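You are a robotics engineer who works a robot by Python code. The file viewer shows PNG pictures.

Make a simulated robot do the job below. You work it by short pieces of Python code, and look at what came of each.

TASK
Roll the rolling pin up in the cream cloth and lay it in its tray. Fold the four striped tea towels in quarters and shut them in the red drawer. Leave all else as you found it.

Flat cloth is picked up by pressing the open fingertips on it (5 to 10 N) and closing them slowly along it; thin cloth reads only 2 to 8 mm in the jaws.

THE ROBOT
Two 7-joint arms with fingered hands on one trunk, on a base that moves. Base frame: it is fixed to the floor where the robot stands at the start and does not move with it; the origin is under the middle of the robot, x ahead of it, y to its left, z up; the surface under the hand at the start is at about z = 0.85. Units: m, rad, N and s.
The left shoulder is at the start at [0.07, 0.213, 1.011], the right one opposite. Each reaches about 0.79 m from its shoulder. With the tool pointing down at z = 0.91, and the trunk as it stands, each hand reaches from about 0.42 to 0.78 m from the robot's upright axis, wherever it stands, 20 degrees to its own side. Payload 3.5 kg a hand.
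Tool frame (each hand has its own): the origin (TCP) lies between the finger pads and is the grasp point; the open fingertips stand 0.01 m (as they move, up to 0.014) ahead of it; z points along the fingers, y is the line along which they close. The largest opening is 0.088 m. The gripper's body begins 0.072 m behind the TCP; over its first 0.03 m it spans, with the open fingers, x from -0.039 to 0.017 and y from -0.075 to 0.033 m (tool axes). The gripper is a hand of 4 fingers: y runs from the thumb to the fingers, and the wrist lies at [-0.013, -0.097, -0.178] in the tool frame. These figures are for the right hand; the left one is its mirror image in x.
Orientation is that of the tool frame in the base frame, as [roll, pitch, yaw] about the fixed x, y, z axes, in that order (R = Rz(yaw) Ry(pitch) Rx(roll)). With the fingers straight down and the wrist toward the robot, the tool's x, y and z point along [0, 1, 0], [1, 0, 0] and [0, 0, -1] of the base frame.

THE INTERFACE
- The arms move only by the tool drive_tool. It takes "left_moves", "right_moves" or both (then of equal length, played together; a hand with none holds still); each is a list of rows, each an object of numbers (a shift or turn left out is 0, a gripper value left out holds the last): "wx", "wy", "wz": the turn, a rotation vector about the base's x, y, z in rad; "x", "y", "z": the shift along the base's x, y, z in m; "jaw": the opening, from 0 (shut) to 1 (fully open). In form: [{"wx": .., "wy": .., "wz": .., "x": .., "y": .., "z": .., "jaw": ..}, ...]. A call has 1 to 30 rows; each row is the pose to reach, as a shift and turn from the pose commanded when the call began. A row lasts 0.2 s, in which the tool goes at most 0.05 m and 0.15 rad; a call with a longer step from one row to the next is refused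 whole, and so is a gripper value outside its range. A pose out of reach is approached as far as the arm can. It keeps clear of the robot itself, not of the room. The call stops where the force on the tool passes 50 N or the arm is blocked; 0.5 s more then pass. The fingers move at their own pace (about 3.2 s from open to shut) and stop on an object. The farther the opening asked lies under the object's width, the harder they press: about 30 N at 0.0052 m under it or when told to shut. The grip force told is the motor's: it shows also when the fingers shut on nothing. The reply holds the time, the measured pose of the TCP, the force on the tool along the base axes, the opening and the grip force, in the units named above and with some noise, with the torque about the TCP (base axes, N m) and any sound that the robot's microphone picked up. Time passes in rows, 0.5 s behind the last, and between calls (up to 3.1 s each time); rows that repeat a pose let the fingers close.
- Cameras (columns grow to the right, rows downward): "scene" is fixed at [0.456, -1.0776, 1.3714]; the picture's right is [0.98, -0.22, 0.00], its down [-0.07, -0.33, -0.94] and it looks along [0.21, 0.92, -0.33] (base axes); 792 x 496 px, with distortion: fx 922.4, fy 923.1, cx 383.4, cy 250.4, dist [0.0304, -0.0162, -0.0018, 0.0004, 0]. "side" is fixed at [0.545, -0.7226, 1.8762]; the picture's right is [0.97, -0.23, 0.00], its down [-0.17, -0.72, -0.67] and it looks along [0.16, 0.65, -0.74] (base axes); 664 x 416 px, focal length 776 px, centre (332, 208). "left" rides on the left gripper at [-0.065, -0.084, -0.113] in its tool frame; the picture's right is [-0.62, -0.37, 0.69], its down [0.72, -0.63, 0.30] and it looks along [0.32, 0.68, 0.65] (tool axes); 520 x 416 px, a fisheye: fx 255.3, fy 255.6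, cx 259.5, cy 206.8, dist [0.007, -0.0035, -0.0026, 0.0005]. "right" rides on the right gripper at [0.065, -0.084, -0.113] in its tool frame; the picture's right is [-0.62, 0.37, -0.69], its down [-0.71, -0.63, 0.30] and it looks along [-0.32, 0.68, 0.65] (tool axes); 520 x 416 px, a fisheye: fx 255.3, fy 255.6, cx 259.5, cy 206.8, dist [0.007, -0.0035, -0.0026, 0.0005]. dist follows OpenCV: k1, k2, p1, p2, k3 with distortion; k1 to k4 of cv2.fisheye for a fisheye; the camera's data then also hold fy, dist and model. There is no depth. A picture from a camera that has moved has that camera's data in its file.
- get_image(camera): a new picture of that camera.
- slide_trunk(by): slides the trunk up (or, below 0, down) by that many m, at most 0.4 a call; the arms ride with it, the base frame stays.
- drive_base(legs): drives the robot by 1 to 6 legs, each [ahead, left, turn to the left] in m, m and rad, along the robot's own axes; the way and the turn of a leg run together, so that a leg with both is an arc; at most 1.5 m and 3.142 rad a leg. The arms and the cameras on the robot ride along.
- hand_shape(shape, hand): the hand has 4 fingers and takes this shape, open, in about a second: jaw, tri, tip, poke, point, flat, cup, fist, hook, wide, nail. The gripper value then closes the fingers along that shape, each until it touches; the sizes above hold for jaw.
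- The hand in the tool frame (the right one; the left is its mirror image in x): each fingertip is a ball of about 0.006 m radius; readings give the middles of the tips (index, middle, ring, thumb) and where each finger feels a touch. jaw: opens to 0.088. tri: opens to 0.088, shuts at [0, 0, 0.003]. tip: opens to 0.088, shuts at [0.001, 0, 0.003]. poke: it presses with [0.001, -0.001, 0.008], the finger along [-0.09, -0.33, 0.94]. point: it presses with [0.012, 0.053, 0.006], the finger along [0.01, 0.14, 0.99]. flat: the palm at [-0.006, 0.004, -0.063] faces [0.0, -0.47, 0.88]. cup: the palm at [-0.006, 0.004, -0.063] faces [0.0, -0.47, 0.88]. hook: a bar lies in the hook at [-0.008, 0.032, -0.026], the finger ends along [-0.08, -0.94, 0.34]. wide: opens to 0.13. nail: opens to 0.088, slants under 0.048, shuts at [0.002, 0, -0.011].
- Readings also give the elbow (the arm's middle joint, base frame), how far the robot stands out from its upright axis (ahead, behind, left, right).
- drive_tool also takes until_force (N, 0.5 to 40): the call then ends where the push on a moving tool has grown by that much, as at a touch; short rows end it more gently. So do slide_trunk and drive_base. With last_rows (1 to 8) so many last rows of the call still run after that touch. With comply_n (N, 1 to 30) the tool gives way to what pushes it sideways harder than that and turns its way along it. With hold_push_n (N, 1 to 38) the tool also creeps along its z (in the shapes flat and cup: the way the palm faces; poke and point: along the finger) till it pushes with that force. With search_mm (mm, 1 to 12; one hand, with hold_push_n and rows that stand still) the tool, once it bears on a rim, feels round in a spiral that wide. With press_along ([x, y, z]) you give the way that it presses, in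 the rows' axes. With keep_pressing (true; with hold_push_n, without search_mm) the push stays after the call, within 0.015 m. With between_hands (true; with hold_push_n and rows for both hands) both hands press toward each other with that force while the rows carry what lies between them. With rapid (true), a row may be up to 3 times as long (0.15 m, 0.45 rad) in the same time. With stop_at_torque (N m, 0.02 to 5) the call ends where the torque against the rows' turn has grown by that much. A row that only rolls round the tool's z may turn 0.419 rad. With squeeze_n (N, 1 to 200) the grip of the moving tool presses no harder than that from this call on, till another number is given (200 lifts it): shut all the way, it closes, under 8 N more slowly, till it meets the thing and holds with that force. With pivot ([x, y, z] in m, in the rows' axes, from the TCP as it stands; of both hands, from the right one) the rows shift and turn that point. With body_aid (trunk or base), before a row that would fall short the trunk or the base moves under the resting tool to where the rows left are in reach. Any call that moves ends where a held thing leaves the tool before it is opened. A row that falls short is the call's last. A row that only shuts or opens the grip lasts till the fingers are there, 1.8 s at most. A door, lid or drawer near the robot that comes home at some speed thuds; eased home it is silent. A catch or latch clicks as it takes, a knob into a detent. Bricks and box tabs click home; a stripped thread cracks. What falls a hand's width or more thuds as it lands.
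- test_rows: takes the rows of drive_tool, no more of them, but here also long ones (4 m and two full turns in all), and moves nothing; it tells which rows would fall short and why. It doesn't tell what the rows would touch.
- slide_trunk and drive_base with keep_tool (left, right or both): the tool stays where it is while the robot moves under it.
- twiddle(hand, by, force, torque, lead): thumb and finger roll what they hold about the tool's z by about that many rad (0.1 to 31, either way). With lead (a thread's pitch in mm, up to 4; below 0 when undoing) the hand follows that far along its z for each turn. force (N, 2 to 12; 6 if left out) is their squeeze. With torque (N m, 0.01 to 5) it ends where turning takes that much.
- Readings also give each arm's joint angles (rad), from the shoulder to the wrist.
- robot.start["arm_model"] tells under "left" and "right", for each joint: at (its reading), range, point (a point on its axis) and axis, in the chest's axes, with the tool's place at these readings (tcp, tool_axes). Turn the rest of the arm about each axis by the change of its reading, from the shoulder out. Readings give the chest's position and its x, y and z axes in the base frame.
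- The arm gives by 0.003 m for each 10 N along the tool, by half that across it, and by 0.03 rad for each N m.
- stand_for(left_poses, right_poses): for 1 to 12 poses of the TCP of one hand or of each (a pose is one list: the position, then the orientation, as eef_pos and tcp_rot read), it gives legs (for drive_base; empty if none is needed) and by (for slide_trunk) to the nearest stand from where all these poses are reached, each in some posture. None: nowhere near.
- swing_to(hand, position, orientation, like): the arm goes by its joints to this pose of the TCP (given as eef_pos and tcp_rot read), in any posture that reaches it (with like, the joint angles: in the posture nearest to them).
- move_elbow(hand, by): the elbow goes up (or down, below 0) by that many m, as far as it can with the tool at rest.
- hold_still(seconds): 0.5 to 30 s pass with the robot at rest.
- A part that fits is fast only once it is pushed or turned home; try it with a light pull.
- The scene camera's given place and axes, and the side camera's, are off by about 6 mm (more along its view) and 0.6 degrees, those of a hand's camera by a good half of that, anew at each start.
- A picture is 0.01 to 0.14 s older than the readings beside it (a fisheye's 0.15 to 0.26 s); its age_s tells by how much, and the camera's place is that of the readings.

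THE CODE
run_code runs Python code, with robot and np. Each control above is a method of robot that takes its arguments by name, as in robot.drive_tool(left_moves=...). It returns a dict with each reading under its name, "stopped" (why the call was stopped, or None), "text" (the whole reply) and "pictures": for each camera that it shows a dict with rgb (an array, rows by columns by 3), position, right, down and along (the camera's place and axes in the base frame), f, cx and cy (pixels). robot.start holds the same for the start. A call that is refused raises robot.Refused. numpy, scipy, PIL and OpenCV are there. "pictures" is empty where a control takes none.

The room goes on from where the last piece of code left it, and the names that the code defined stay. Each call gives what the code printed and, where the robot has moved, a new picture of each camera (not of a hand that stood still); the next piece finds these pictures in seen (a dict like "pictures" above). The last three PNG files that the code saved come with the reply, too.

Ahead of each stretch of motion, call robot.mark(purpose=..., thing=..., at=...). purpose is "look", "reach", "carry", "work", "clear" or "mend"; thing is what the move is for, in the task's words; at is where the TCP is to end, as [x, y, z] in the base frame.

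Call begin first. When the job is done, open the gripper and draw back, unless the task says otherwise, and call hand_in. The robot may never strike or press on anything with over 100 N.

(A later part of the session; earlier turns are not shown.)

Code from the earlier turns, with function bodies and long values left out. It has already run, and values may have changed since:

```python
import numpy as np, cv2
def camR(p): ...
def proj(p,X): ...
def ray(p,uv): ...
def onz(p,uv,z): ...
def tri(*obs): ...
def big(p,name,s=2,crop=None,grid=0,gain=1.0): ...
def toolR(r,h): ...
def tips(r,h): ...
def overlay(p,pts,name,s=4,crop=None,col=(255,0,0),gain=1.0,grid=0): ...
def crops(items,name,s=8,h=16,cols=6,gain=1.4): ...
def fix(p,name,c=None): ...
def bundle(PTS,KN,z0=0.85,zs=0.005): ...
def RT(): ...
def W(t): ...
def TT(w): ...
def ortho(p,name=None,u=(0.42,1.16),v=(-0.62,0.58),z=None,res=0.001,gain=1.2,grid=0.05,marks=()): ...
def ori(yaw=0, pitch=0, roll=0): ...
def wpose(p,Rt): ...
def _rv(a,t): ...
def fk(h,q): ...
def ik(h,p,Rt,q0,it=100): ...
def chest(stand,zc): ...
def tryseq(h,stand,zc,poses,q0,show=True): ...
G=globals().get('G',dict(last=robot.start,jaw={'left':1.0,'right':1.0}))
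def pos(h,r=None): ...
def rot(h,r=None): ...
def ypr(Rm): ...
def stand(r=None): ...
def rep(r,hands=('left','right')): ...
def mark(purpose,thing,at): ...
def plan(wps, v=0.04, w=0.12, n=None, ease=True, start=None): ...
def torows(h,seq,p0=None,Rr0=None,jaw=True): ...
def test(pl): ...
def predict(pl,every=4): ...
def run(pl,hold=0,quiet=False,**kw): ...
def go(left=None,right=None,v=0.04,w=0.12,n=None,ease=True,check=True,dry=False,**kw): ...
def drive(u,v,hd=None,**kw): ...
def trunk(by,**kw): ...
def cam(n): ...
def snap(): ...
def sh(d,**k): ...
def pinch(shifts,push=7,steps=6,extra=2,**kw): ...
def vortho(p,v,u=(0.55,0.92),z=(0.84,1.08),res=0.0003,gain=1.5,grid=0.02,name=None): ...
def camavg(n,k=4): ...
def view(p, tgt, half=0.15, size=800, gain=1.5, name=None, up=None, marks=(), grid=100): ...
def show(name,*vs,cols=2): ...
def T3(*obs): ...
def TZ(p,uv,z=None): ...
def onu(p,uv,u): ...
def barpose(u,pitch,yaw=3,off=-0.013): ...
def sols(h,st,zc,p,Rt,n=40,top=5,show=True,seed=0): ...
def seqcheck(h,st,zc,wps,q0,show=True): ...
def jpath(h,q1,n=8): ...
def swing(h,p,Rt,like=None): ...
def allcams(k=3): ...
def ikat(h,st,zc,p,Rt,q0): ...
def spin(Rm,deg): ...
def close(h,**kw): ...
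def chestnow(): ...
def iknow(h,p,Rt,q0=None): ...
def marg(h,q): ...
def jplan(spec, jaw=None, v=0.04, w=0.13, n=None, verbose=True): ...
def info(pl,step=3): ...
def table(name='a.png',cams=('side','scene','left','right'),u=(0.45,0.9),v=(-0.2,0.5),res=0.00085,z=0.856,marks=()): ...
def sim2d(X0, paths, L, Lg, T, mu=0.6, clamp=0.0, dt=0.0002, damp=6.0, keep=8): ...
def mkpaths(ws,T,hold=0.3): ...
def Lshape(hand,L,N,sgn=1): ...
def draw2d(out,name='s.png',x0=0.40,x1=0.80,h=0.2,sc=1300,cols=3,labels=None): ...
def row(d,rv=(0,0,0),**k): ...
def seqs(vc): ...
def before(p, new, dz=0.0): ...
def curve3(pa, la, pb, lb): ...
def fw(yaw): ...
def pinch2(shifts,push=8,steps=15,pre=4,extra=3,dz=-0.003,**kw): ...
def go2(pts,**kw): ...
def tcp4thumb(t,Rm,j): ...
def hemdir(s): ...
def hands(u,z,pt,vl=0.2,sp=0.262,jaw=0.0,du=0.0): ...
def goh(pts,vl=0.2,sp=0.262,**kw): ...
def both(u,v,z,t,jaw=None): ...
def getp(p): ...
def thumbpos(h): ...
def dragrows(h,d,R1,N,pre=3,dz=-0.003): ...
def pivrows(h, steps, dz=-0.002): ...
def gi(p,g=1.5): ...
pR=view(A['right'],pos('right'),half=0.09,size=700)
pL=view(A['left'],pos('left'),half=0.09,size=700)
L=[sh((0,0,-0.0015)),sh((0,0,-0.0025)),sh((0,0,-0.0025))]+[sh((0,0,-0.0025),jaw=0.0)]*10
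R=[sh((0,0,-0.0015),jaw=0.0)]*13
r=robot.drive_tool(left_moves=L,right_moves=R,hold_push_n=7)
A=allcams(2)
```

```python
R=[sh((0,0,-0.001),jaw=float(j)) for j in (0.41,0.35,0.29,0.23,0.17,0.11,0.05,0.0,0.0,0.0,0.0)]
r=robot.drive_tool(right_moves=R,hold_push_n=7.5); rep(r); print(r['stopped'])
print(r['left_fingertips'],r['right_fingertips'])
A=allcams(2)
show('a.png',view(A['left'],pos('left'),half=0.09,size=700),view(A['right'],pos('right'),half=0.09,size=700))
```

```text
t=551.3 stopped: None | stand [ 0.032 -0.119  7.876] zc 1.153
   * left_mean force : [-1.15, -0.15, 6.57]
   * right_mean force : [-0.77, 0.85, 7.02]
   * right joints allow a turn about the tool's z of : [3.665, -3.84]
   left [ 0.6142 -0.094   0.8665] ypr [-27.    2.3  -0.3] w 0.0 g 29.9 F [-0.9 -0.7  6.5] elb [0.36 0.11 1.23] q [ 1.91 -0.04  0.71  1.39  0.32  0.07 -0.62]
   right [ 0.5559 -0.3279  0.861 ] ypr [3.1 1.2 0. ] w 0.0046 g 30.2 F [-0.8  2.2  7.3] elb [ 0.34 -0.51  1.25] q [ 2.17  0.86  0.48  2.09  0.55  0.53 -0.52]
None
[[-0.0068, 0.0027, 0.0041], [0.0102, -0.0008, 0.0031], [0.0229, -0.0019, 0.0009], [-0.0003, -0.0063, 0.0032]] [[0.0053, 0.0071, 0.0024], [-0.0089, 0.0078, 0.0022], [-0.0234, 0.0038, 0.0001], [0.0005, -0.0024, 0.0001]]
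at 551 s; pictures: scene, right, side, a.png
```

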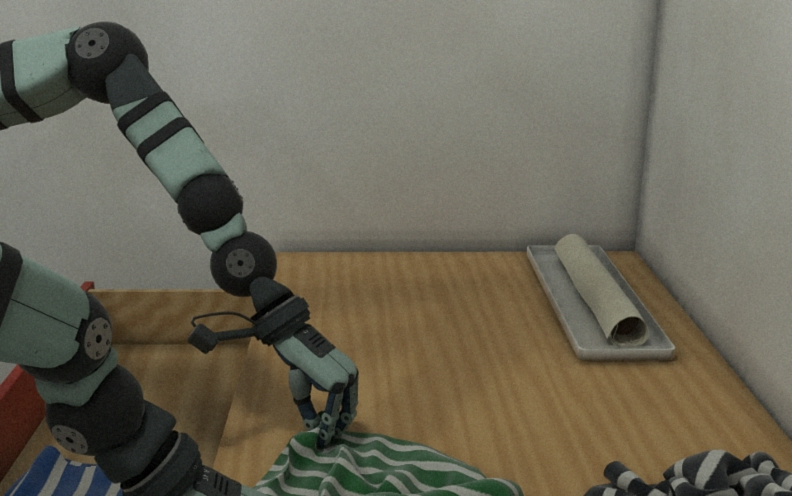

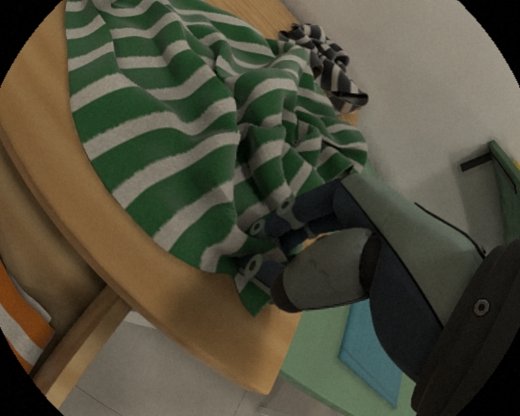

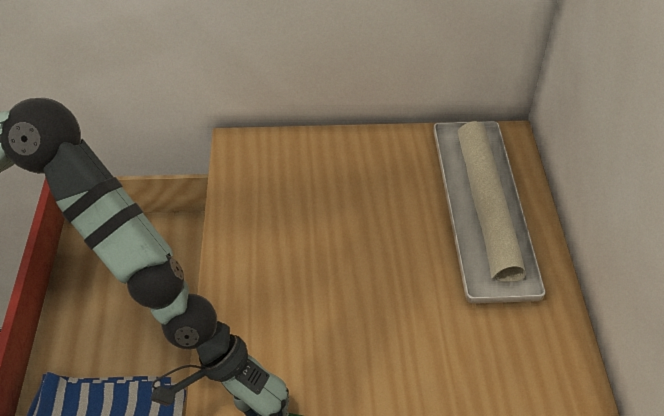

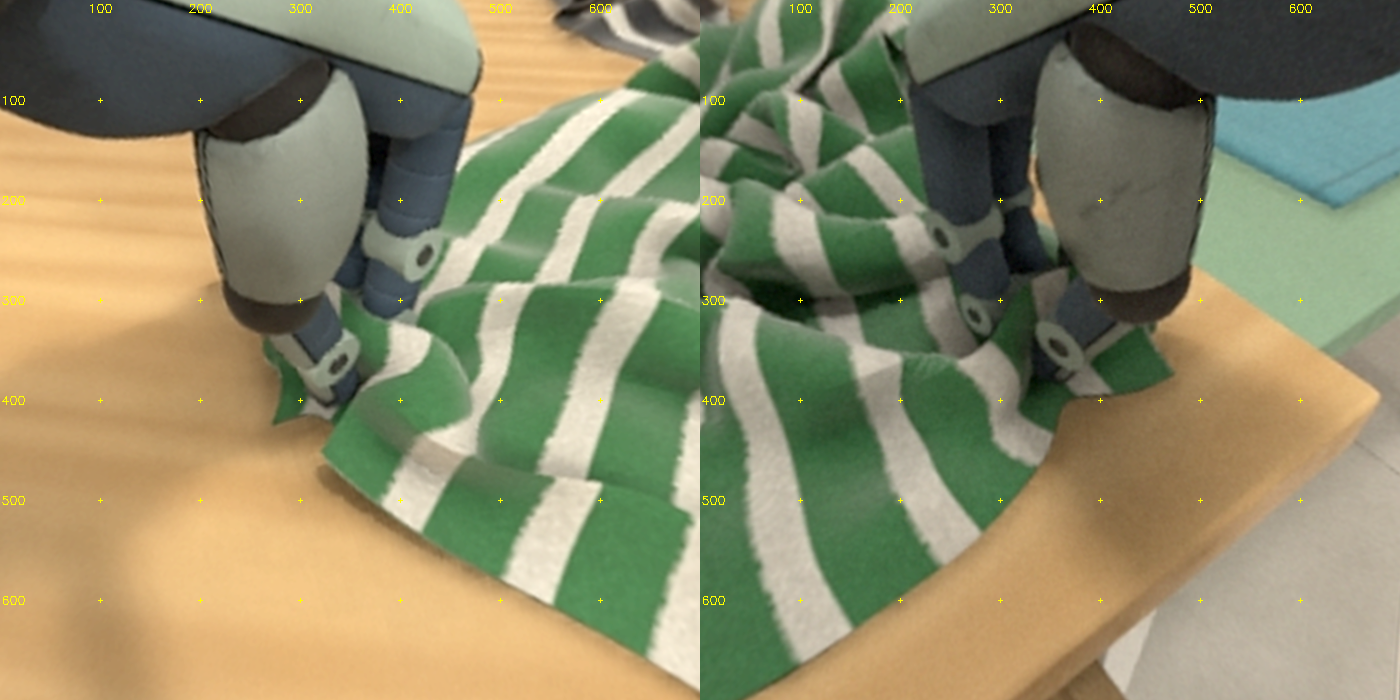

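```python
G['jaw']={'left':0.0,'right':0.0}
mark('carry','green striped tea towel',(0.64,0.0,1.02))
r=go(left=[((0.614,-0.090,0.89),ori(-24,3,0),None),((0.63,-0.05,0.96),ori(-12,7,0),None),((0.64,0.0,1.03),ori(-3,12,0),None)],
     right=[((0.558,-0.326,0.887),ori(3,2,0),None),((0.60,-0.305,0.957),ori(2,7,0),None),((0.635,-0.265,1.027),ori(0,12,0),None)],v=0.025)
A=allcams(2)
show('a.png',view(A['left'],pos('left'),half=0.12,size=700),view(A['right'],pos('right'),half=0.12,size=700))
```

```text
t=553.7 stopped: None | stand [ 0.032 -0.119  7.876] zc 1.153
   * left joints allow a turn about the tool's z of : [1.92, -1.047]
   * right joints allow a turn about the tool's z of : [1.92, -4.189]
   left [0.6398 0.0007 1.0273] ypr [-3.3 11.6  0.4] w 0.0 g 29.6 F [-0.5 -0.2 -0.2] elb [0.3  0.16 1.33] q [ 2.27  0.15  0.8   1.6   0.63  0.14 -0.29]
   right [ 0.6353 -0.2665  1.0229] ypr [-0.2 11.7 -0.1] w 0.0023 g 29.5 F [-1.1  1.2 -0.3] elb [ 0.34 -0.44  1.33] q [ 2.42  0.6   0.68  1.94  0.82  0.32 -0.23]
at 554 s; pictures: scene, right, left, side, a.png
```

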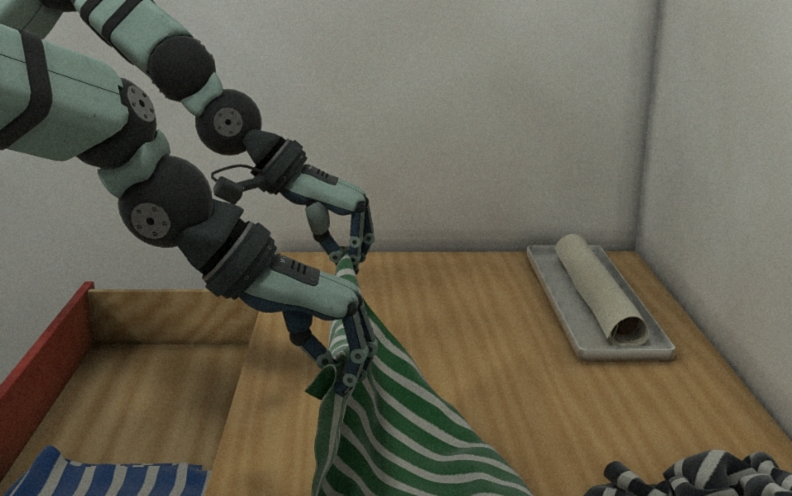

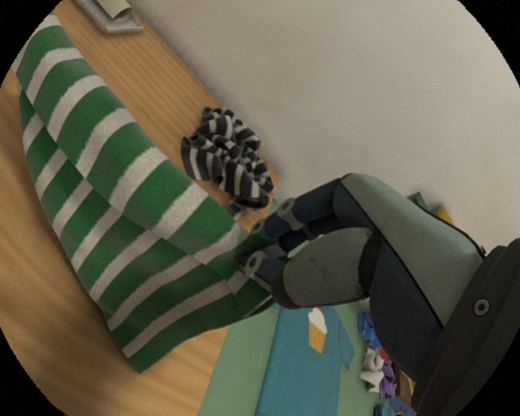

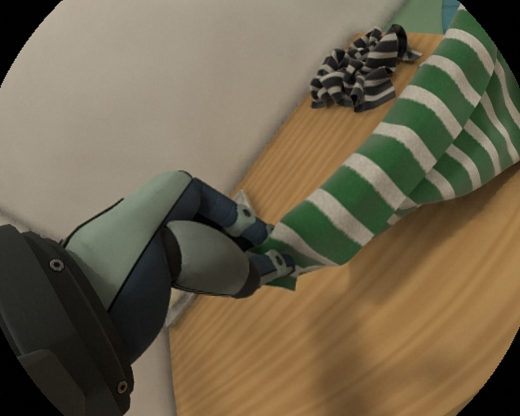

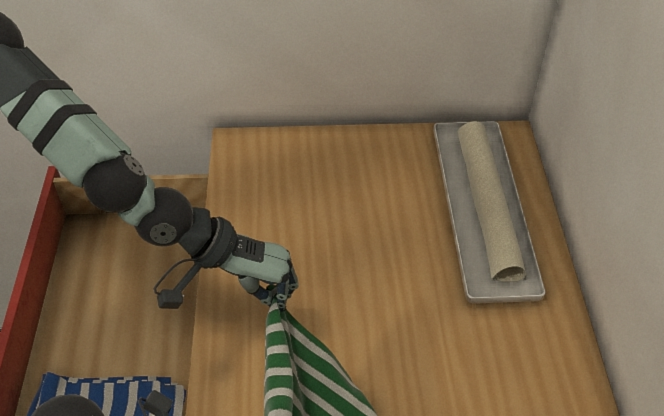

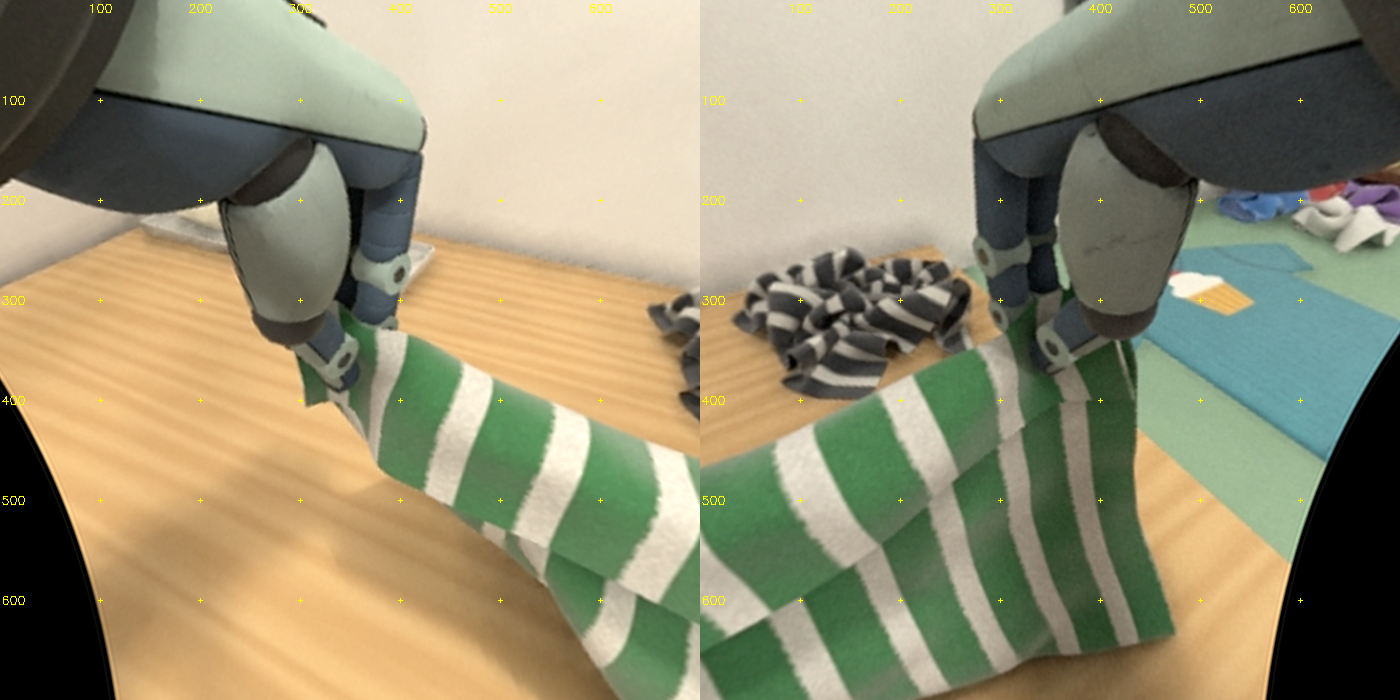

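```python
qL=G['last']['left_joint angles']; qR=G['last']['right_joint angles']
ptsB=[(0.60,1.33,25),(0.56,1.30,22),(0.60,1.24,22),(0.68,1.16,25),(0.76,1.09,30),(0.83,1.05,35),(0.78,1.02,25),(0.70,0.96,8),(0.63,0.90,-8),(0.61,0.87,-12),(0.58,0.868,-12)]
for st,zc in [((0.032,-0.119,7.9),1.153),((0.09,-0.06,8),1.153),((0.148,-0.06,8),1.22)]:
    for i,h in enumerate(('left','right')):
        seqcheck(h,st,zc,[hands(*p,vl=0.205,sp=0.275)[i][:2] for p in ptsB],qL if i==0 else qR)
```

```text
left (0.032, -0.119, 7.9) 1.153 err 0.0002 margin 0.08 (j1) elbow max v 0.28 end q [ 2.    0.49  0.57  1.43  0.52 -0.15 -0.68] [0.3  0.26 1.24]
   right (0.032, -0.119, 7.9) 1.153 err 0.0002 margin 0.17 (j1) elbow max v -0.20 end q [ 1.93 -0.01  0.84  1.41  0.9  -0.03  0.01] [ 0.4  -0.26  1.24]
   left (0.09, -0.06, 8) 1.153 err 0.0002 margin 0.04 (j1) elbow max v 0.35 end q [ 2.04  0.56  0.71  1.77  0.68  0.09 -0.55] [0.35 0.33 1.25]
   right (0.09, -0.06, 8) 1.153 err 0.0002 margin 0.04 (j1) elbow max v -0.23 end q [2.01 0.19 0.85 1.84 0.93 0.16 0.15] [ 0.46 -0.26  1.26]
   left (0.148, -0.06, 8) 1.22 err 0.0002 margin 0.04 (j1) elbow max v 0.39 end q [ 1.86  0.68  0.74  1.93  0.66  0.36 -0.6 ] [0.4  0.36 1.27]
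   right (0.148, -0.06, 8) 1.22 err 0.0002 margin 0.04 (j1) elbow max v -0.23 end q [1.87 0.12 0.81 1.96 0.93 0.39 0.32] [ 0.53 -0.23  1.29]
at 554 s; pictures: none, as the robot has not moved
```

```python
mark('carry','green striped tea towel',(0.60,0.205,1.33))
r=go(left=[hands(0.645,1.14,18,vl=0.06,sp=0.27)[0],hands(0.635,1.26,23,vl=0.135,sp=0.272)[0],hands(0.60,1.33,25,vl=0.205,sp=0.272)[0]],
     right=[hands(0.645,1.137,18,vl=0.06,sp=0.27)[1],hands(0.635,1.257,23,vl=0.135,sp=0.272)[1],hands(0.60,1.327,25,vl=0.205,sp=0.272)[1]],v=0.03,hold=3)
A=allcams(2)
show('a.png',view(A['left'],(0.6,0.08,1.15),half=0.3,size=700),view(A['right'],(0.6,0.06,1.15),half=0.3,size=700))
```

```text
t=558.7 stopped: None | stand [ 0.032 -0.119  7.876] zc 1.153
   * left_mean force : [-0.27, -0.38, 0.06]
   * right_mean force : [-0.74, 1.23, -0.81]
   * left joints allow a turn about the tool's z of : [1.222, -1.222]
   * right joints allow a turn about the tool's z of : [0.349, -1.92]
   left [0.5992 0.2052 1.3294] ypr [ 0.2 25.  -0.5] w 0.0 g 29.8 F [ 0.1 -0.8  0. ] elb [0.16 0.25 1.39] q [ 2.81  0.53  0.68  1.36  0.68 -0.37 -0.71]
   right [ 0.5997 -0.0678  1.3275] ypr [ 0.3 25.1 -0.4] w 0.0023 g 30.4 F [-0.9  1.  -0.7] elb [ 0.25 -0.26  1.42] q [ 2.77 -0.05  0.96  1.23  1.14 -0.27 -0.21]
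at 560 s; pictures: scene, right, left, side, a.png
```

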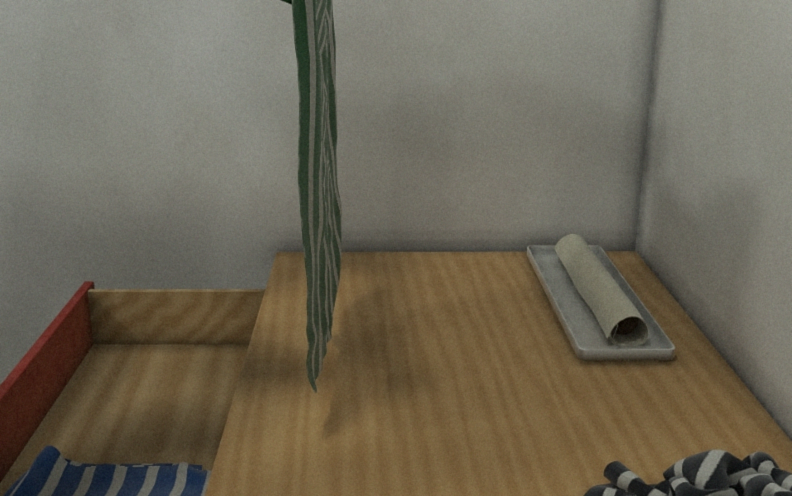

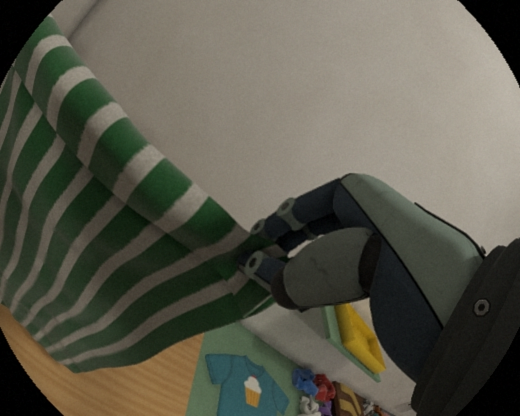

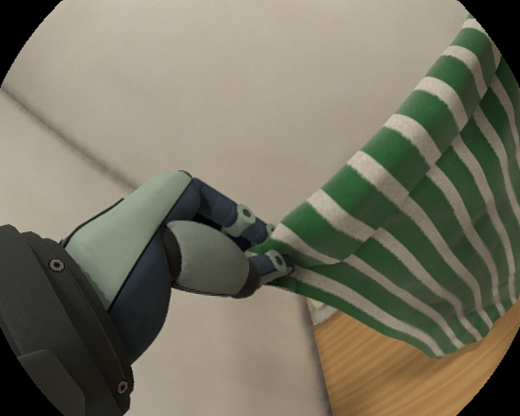

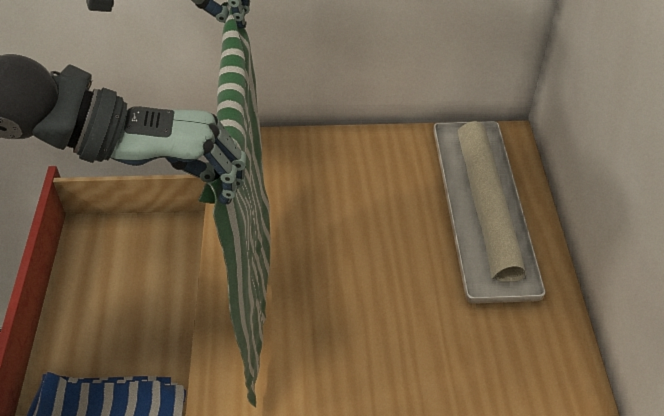

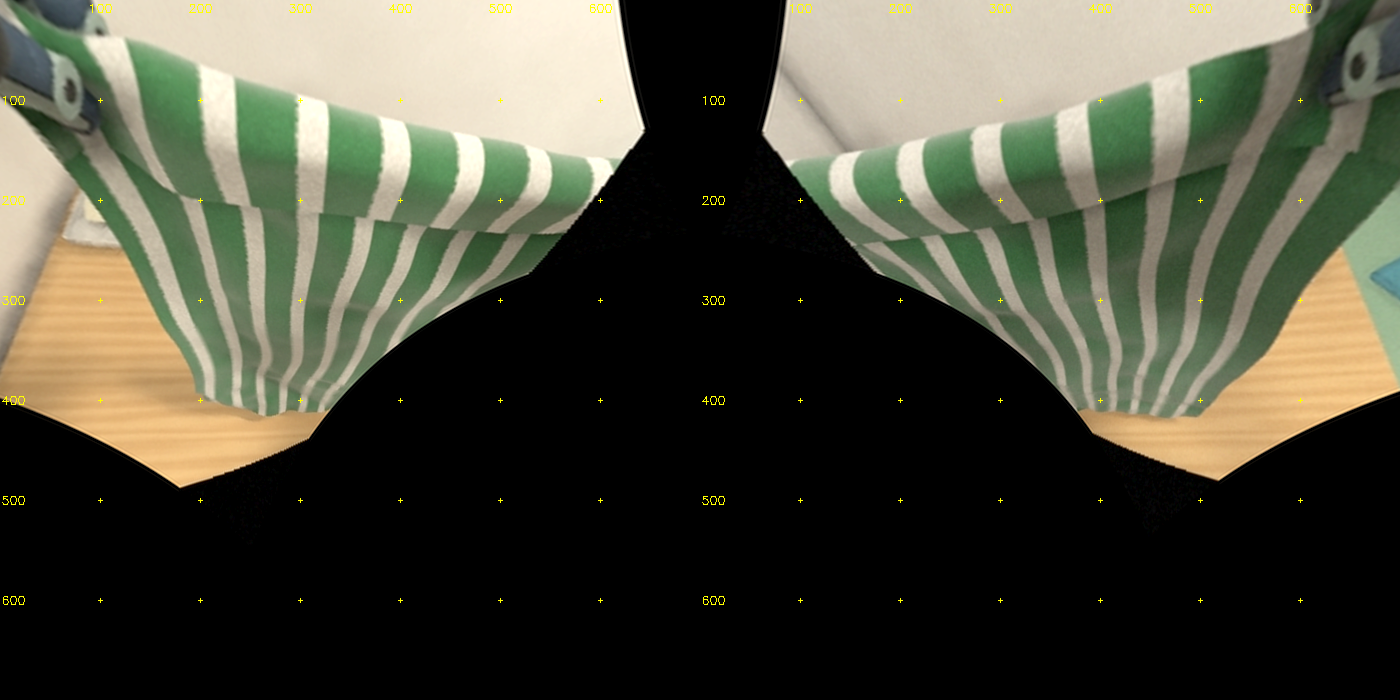

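```python
print(T3((A['scene'],(315,392)),(A['side'],(254,407))))
print(T3((A['right'],(76,371)),(A['side'],(254,407)),(A['scene'],(315,392))))
vs=[view(A['scene'],(0.6,0.0,0.93),half=0.12,size=700),view(A['side'],(0.6,0.0,0.95),half=0.15,size=700),view(A['side'],(0.6,0.0,1.32),half=0.12,size=700),view(A['left'],pos('left'),half=0.1,size=700)]
show('a.png',*vs)
```

```text
(array([ 0.6035, -0.0946,  0.9167]), [0.0007, 0.0007])
(array([ 0.6045, -0.0991,  0.921 ]), [0.0016, 0.0023, 0.0017])
at 560 s; pictures: a.png
```

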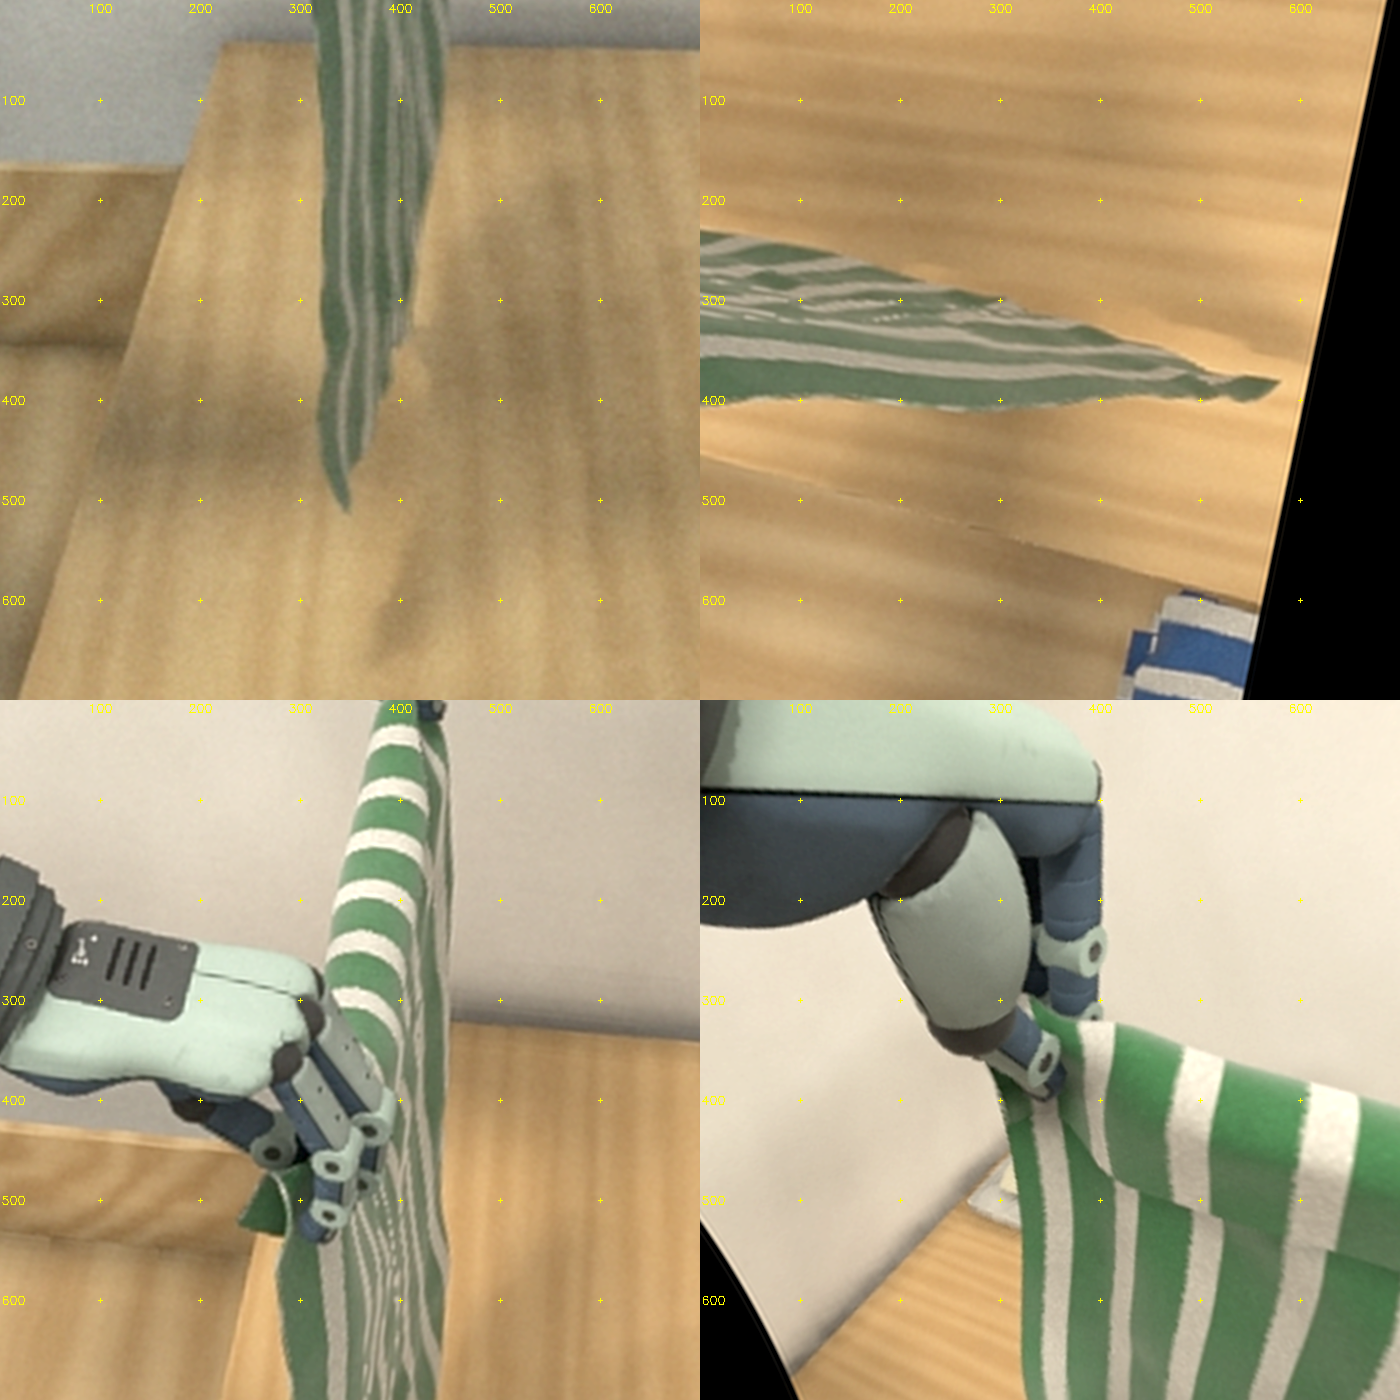

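```python
mark('work','green striped tea towel',(0.84,0.205,1.03))
def hb(u,z,pt,vl=0.205,sp=0.275,jaw=None,du=0.0): return ((u+du,vl,z+0.0015),ori(0,pt,0),jaw),((u-du,vl-sp,z-0.0015),ori(0,pt,0),jaw)
def gob(pts,vl=0.205,sp=0.275,**kw):
    P=[hb(*p[:3],vl=vl,sp=sp,du=(p[3] if len(p)>3 else 0.0),jaw=(p[4] if len(p)>4 else None)) for p in pts]
    return go(left=[p[0] for p in P],right=[p[1] for p in P],**kw)
r=gob([(0.555,1.30,22),(0.548,1.272,21),(0.557,1.255,21),(0.585,1.24,22),(0.635,1.214,23),(0.71,1.15,27),(0.785,1.077,31),(0.835,1.03,34)],v=0.024)
A=allcams(2)
table(u=(0.45,0.95),v=(-0.2,0.35),cams=('side','scene'))
```

```text
NOT RUN ['left hand would fall short: row 21 (row 21: the arm is stretched; short by 0.005 m and 0.0 rad; no clear posture reaches the last pose from here; it does with the base 0.1 m ahead and 0.0 to the left; with body_aid the robot looks for a place from which the rows are in reach)']
Traceback (most recent call last):
  File "code271", line 6, in <module>
    r=gob([(0.555,1.30,22),(0.548,1.272,21),(0.557,1.255,21),(0.585,1.24,22),(0.635,1.214,23),(0.71,1.15,27),(0.785,1.077,31),(0.835,1.03,34)],v=0.024)
  File "code271", line 5, in gob
    return go(left=[p[0] for p in P],right=[p[1] for p in P],**kw)
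RuntimeError: short
at 560 s; pictures: scene, side
```

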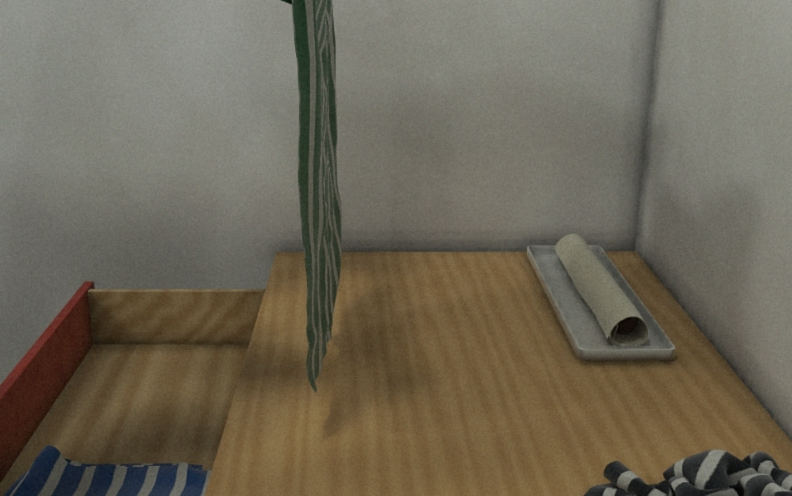

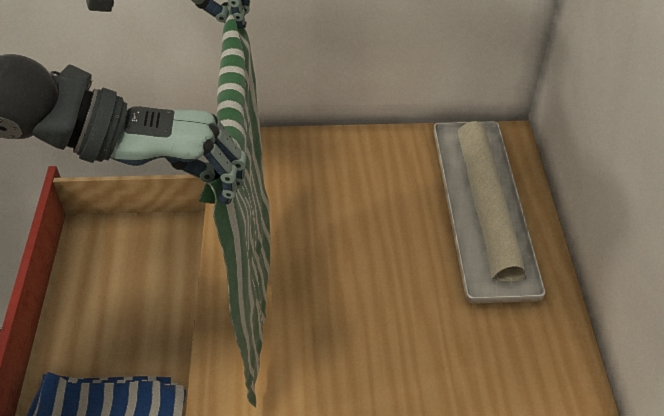

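```python
r=gob([(0.555,1.30,22),(0.548,1.272,21),(0.557,1.255,21),(0.585,1.24,22),(0.635,1.214,23),(0.71,1.15,27),(0.785,1.077,30),(0.82,1.04,31)],v=0.024)
A=allcams(2)
table(u=(0.45,0.95),v=(-0.2,0.35),cams=('side','scene'))
```

```text
t=564.9 stopped: None | stand [ 0.032 -0.119  7.876] zc 1.153
   * left joints allow a turn about the tool's z of : [0.175, -0.524]
   * right joints allow a turn about the tool's z of : [0.175, -1.047]
   left [0.8226 0.205  1.0408] ypr [ 0.3 31.2  0. ] w 0.0 g 30.0 F [-0.1 -0.9  0.2] elb [0.35 0.19 1.19] q [ 1.76  0.23  0.78  0.52  0.15 -0.12 -0.83]
   right [ 0.82   -0.069   1.0372] ypr [-0.2 31.   0.4] w 0.0023 g 30.0 F [-0.9  1.3 -0.5] elb [ 0.4  -0.21  1.22] q [ 1.89 -0.18  0.59  0.7   0.62  0.18 -0.23]
at 565 s; pictures: scene, right, left, side, a.png
```

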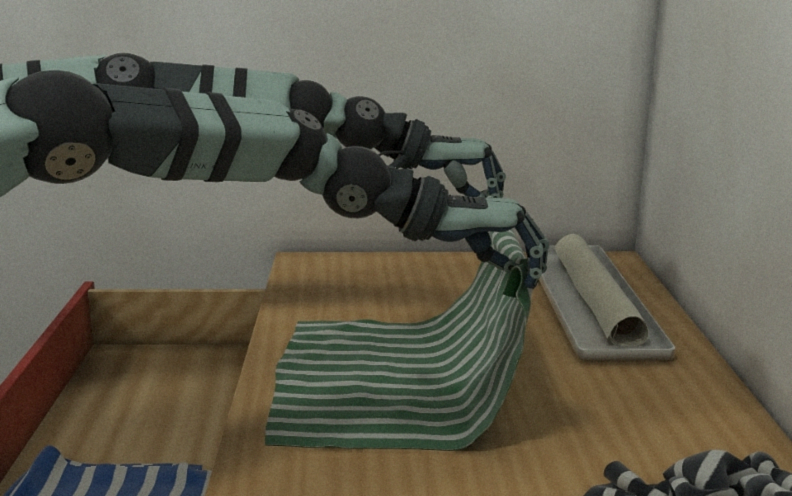

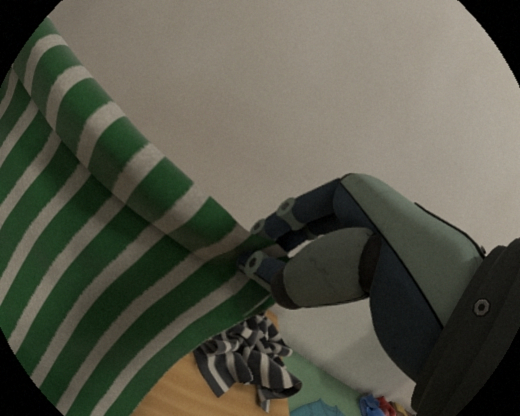

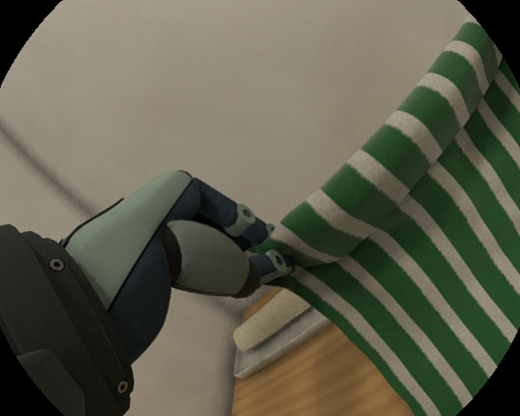

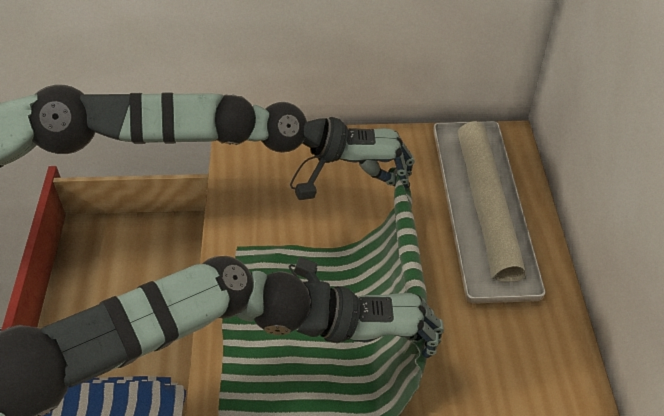

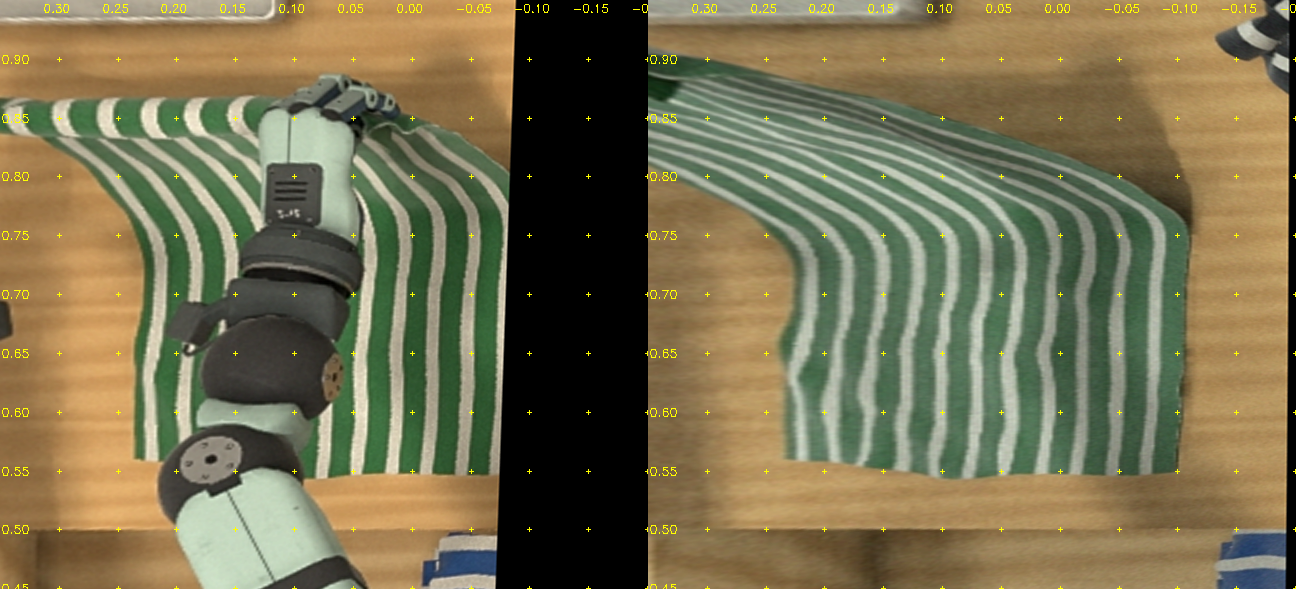

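```python
mark('work','green striped tea towel',(0.66,0.21,0.905))
r=gob([(0.812,1.022,28),(0.785,1.011,24,0.001),(0.745,0.978,15,0.002),(0.70,0.938,3,0.003),(0.657,0.904,-10,0.004)],vl=0.21,sp=0.277,v=0.02)
A=allcams(2)
table(u=(0.45,0.9),v=(-0.2,0.35),cams=('side','scene'))
show('b.png',view(A['left'],(0.63,0.14,0.87),half=0.13,size=700),view(A['right'],(0.63,0.0,0.87),half=0.13,size=700),view(A['scene'],(0.66,-0.07,0.88),half=0.14,size=700),view(A['side'],(0.66,0.08,0.88),half=0.18,size=700))
```

```text
t=568.5 stopped: None | stand [ 0.032 -0.119  7.876] zc 1.152
   * left joints allow a turn about the tool's z of : [0.698, -0.873]
   * right joints allow a turn about the tool's z of : [0.349, -1.571]
   left [0.6588 0.2093 0.9057] ypr [  0.1 -10.1   0.1] w 0.0 g 29.6 F [ 0.1 -1.   0.7] elb [0.33 0.22 1.22] q [ 1.91  0.33  0.63  1.    0.58 -0.39 -0.77]
   right [ 0.6525 -0.0684  0.903 ] ypr [  0.1 -10.1  -0.1] w 0.0017 g 30.3 F [-0.8  1.2 -0.2] elb [ 0.4  -0.24  1.23] q [ 1.92 -0.07  0.79  1.09  0.88 -0.2  -0.16]
at 569 s; pictures: scene, right, left, side, a.png, b.png
```

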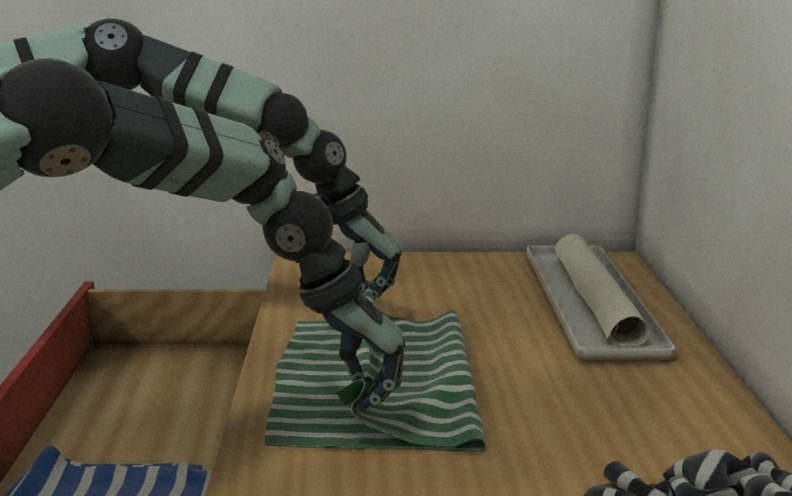

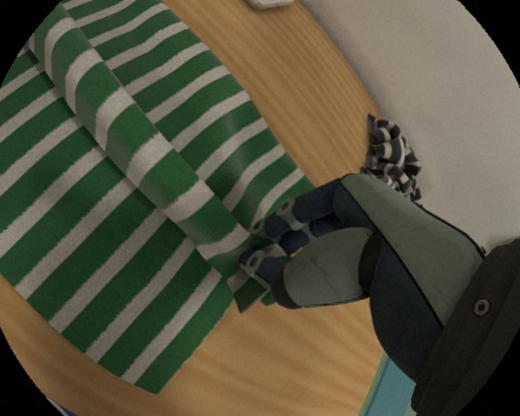

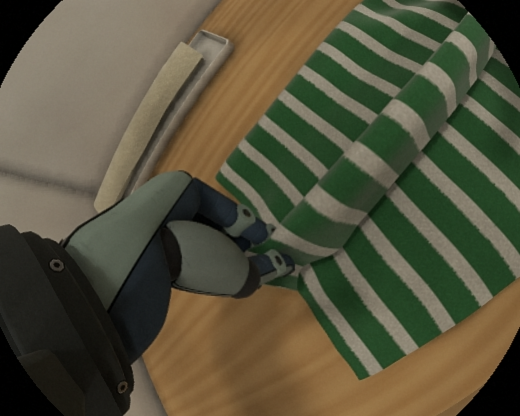

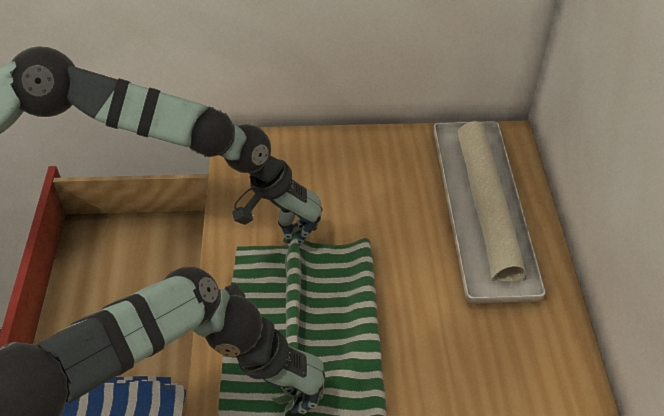

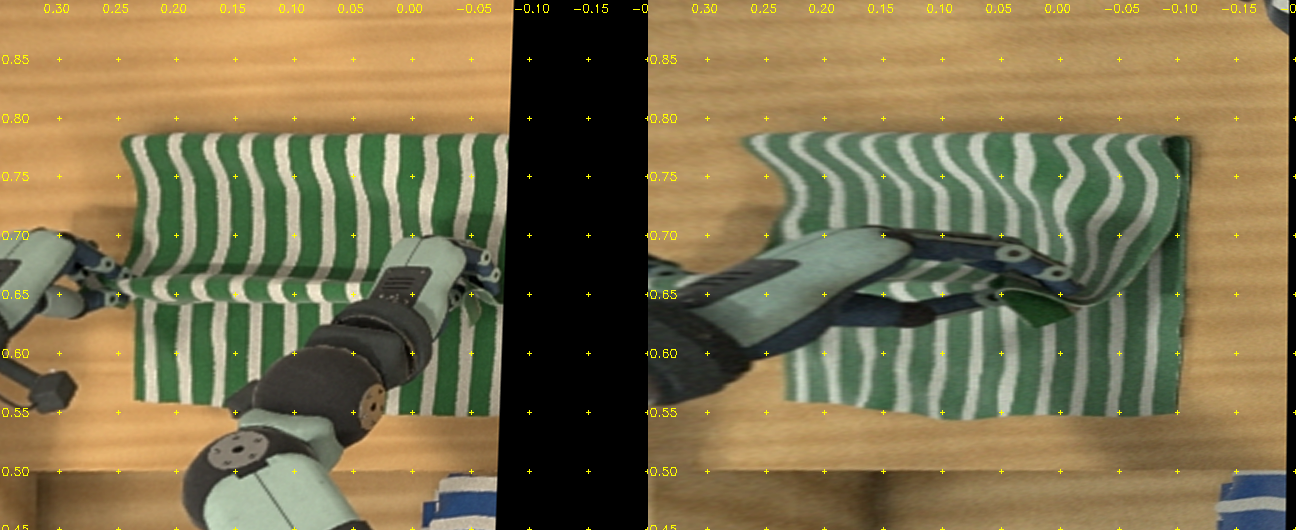

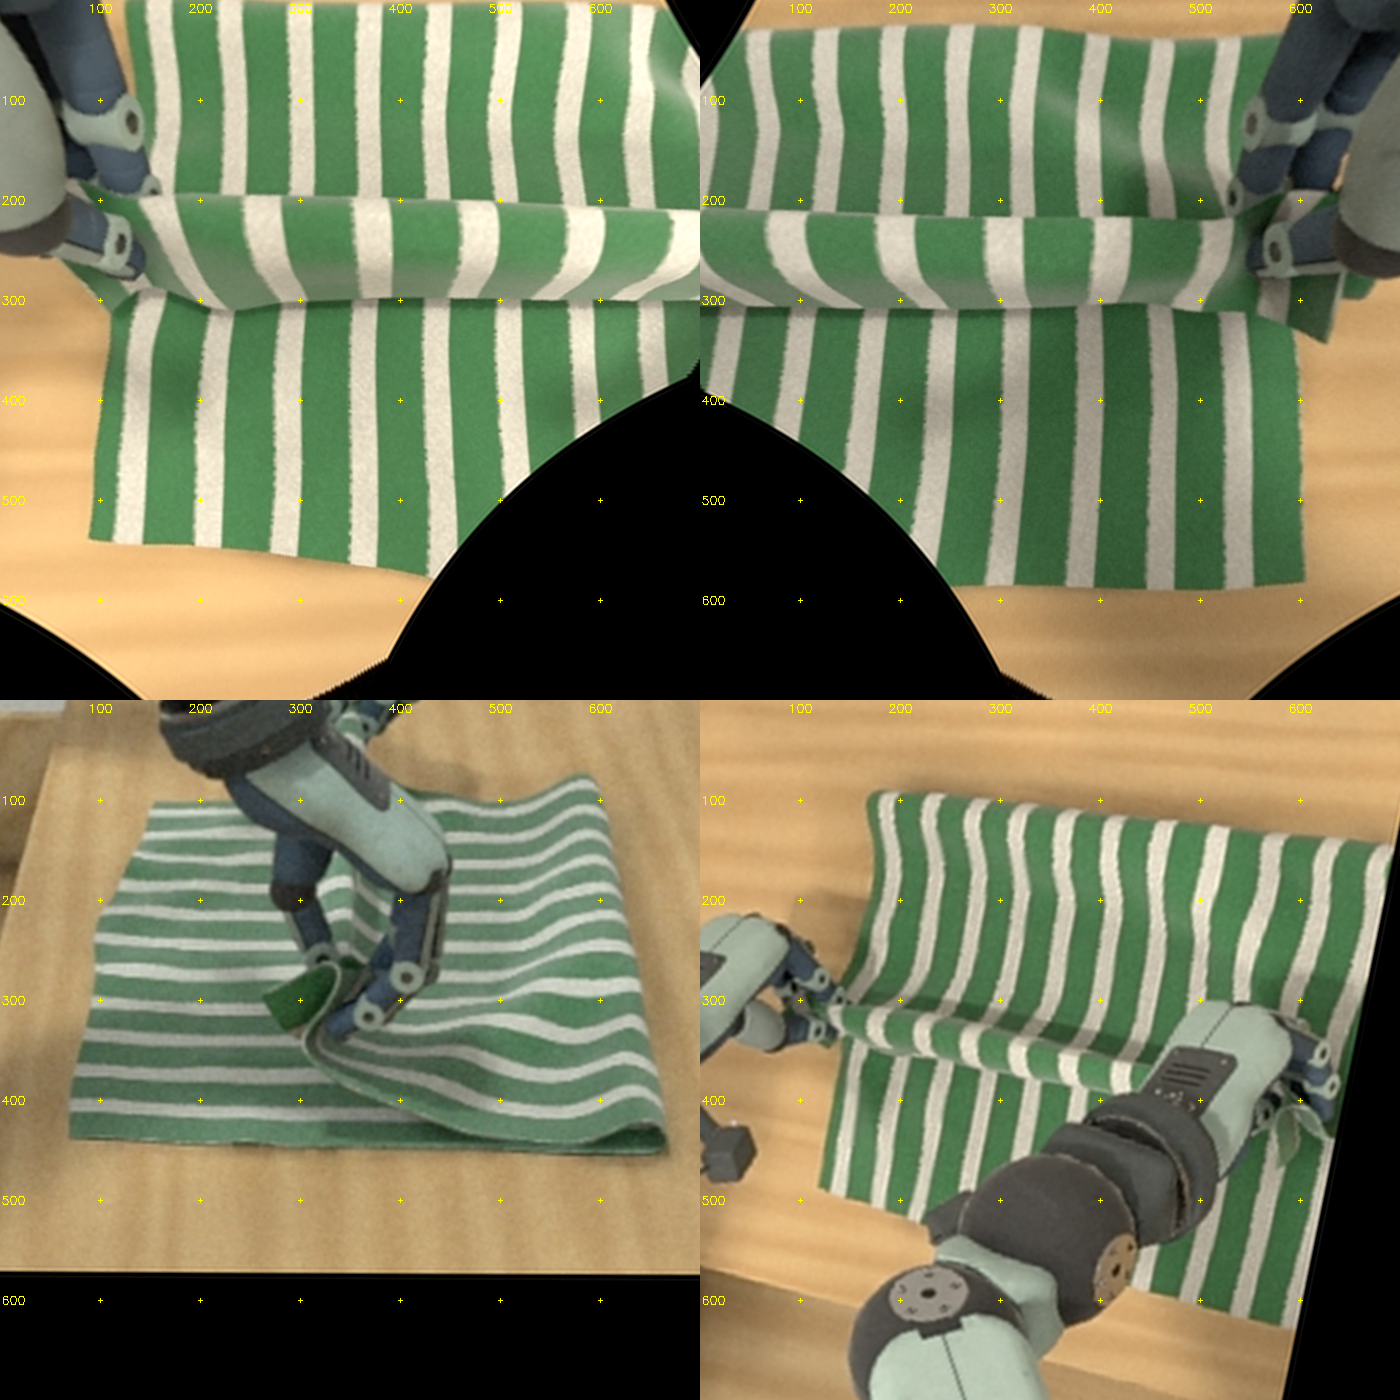

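```python
vL=view(A['left'],(0.65,0.07,0.88),half=0.07,size=700); vR=view(A['right'],(0.65,0.07,0.88),half=0.07,size=700)
show('a.png',vL,vR)
pl=view(A['left'],(0.63,0.14,0.87),half=0.13,size=700); pr=view(A['right'],(0.63,0.0,0.87),half=0.13,size=700)
print(T3((pl,(562,299)),(pr,(152,308))), T3((pl,(470,298)),(pr,(70,306))), T3((pl,(655,299)),(pr,(235,309))))
print(T3((pl,(590,206)),(pr,(85,210))))
```

```text
(array([0.6424, 0.0673, 0.8868]), [0.0018, 0.0018]) (array([0.6442, 0.098 , 0.8832]), [0.0016, 0.0016]) (array([0.641 , 0.0377, 0.8908]), [0.002, 0.002])
(array([0.6603, 0.0736, 0.9181]), [0.0014, 0.0014])
at 569 s; pictures: a.png
```

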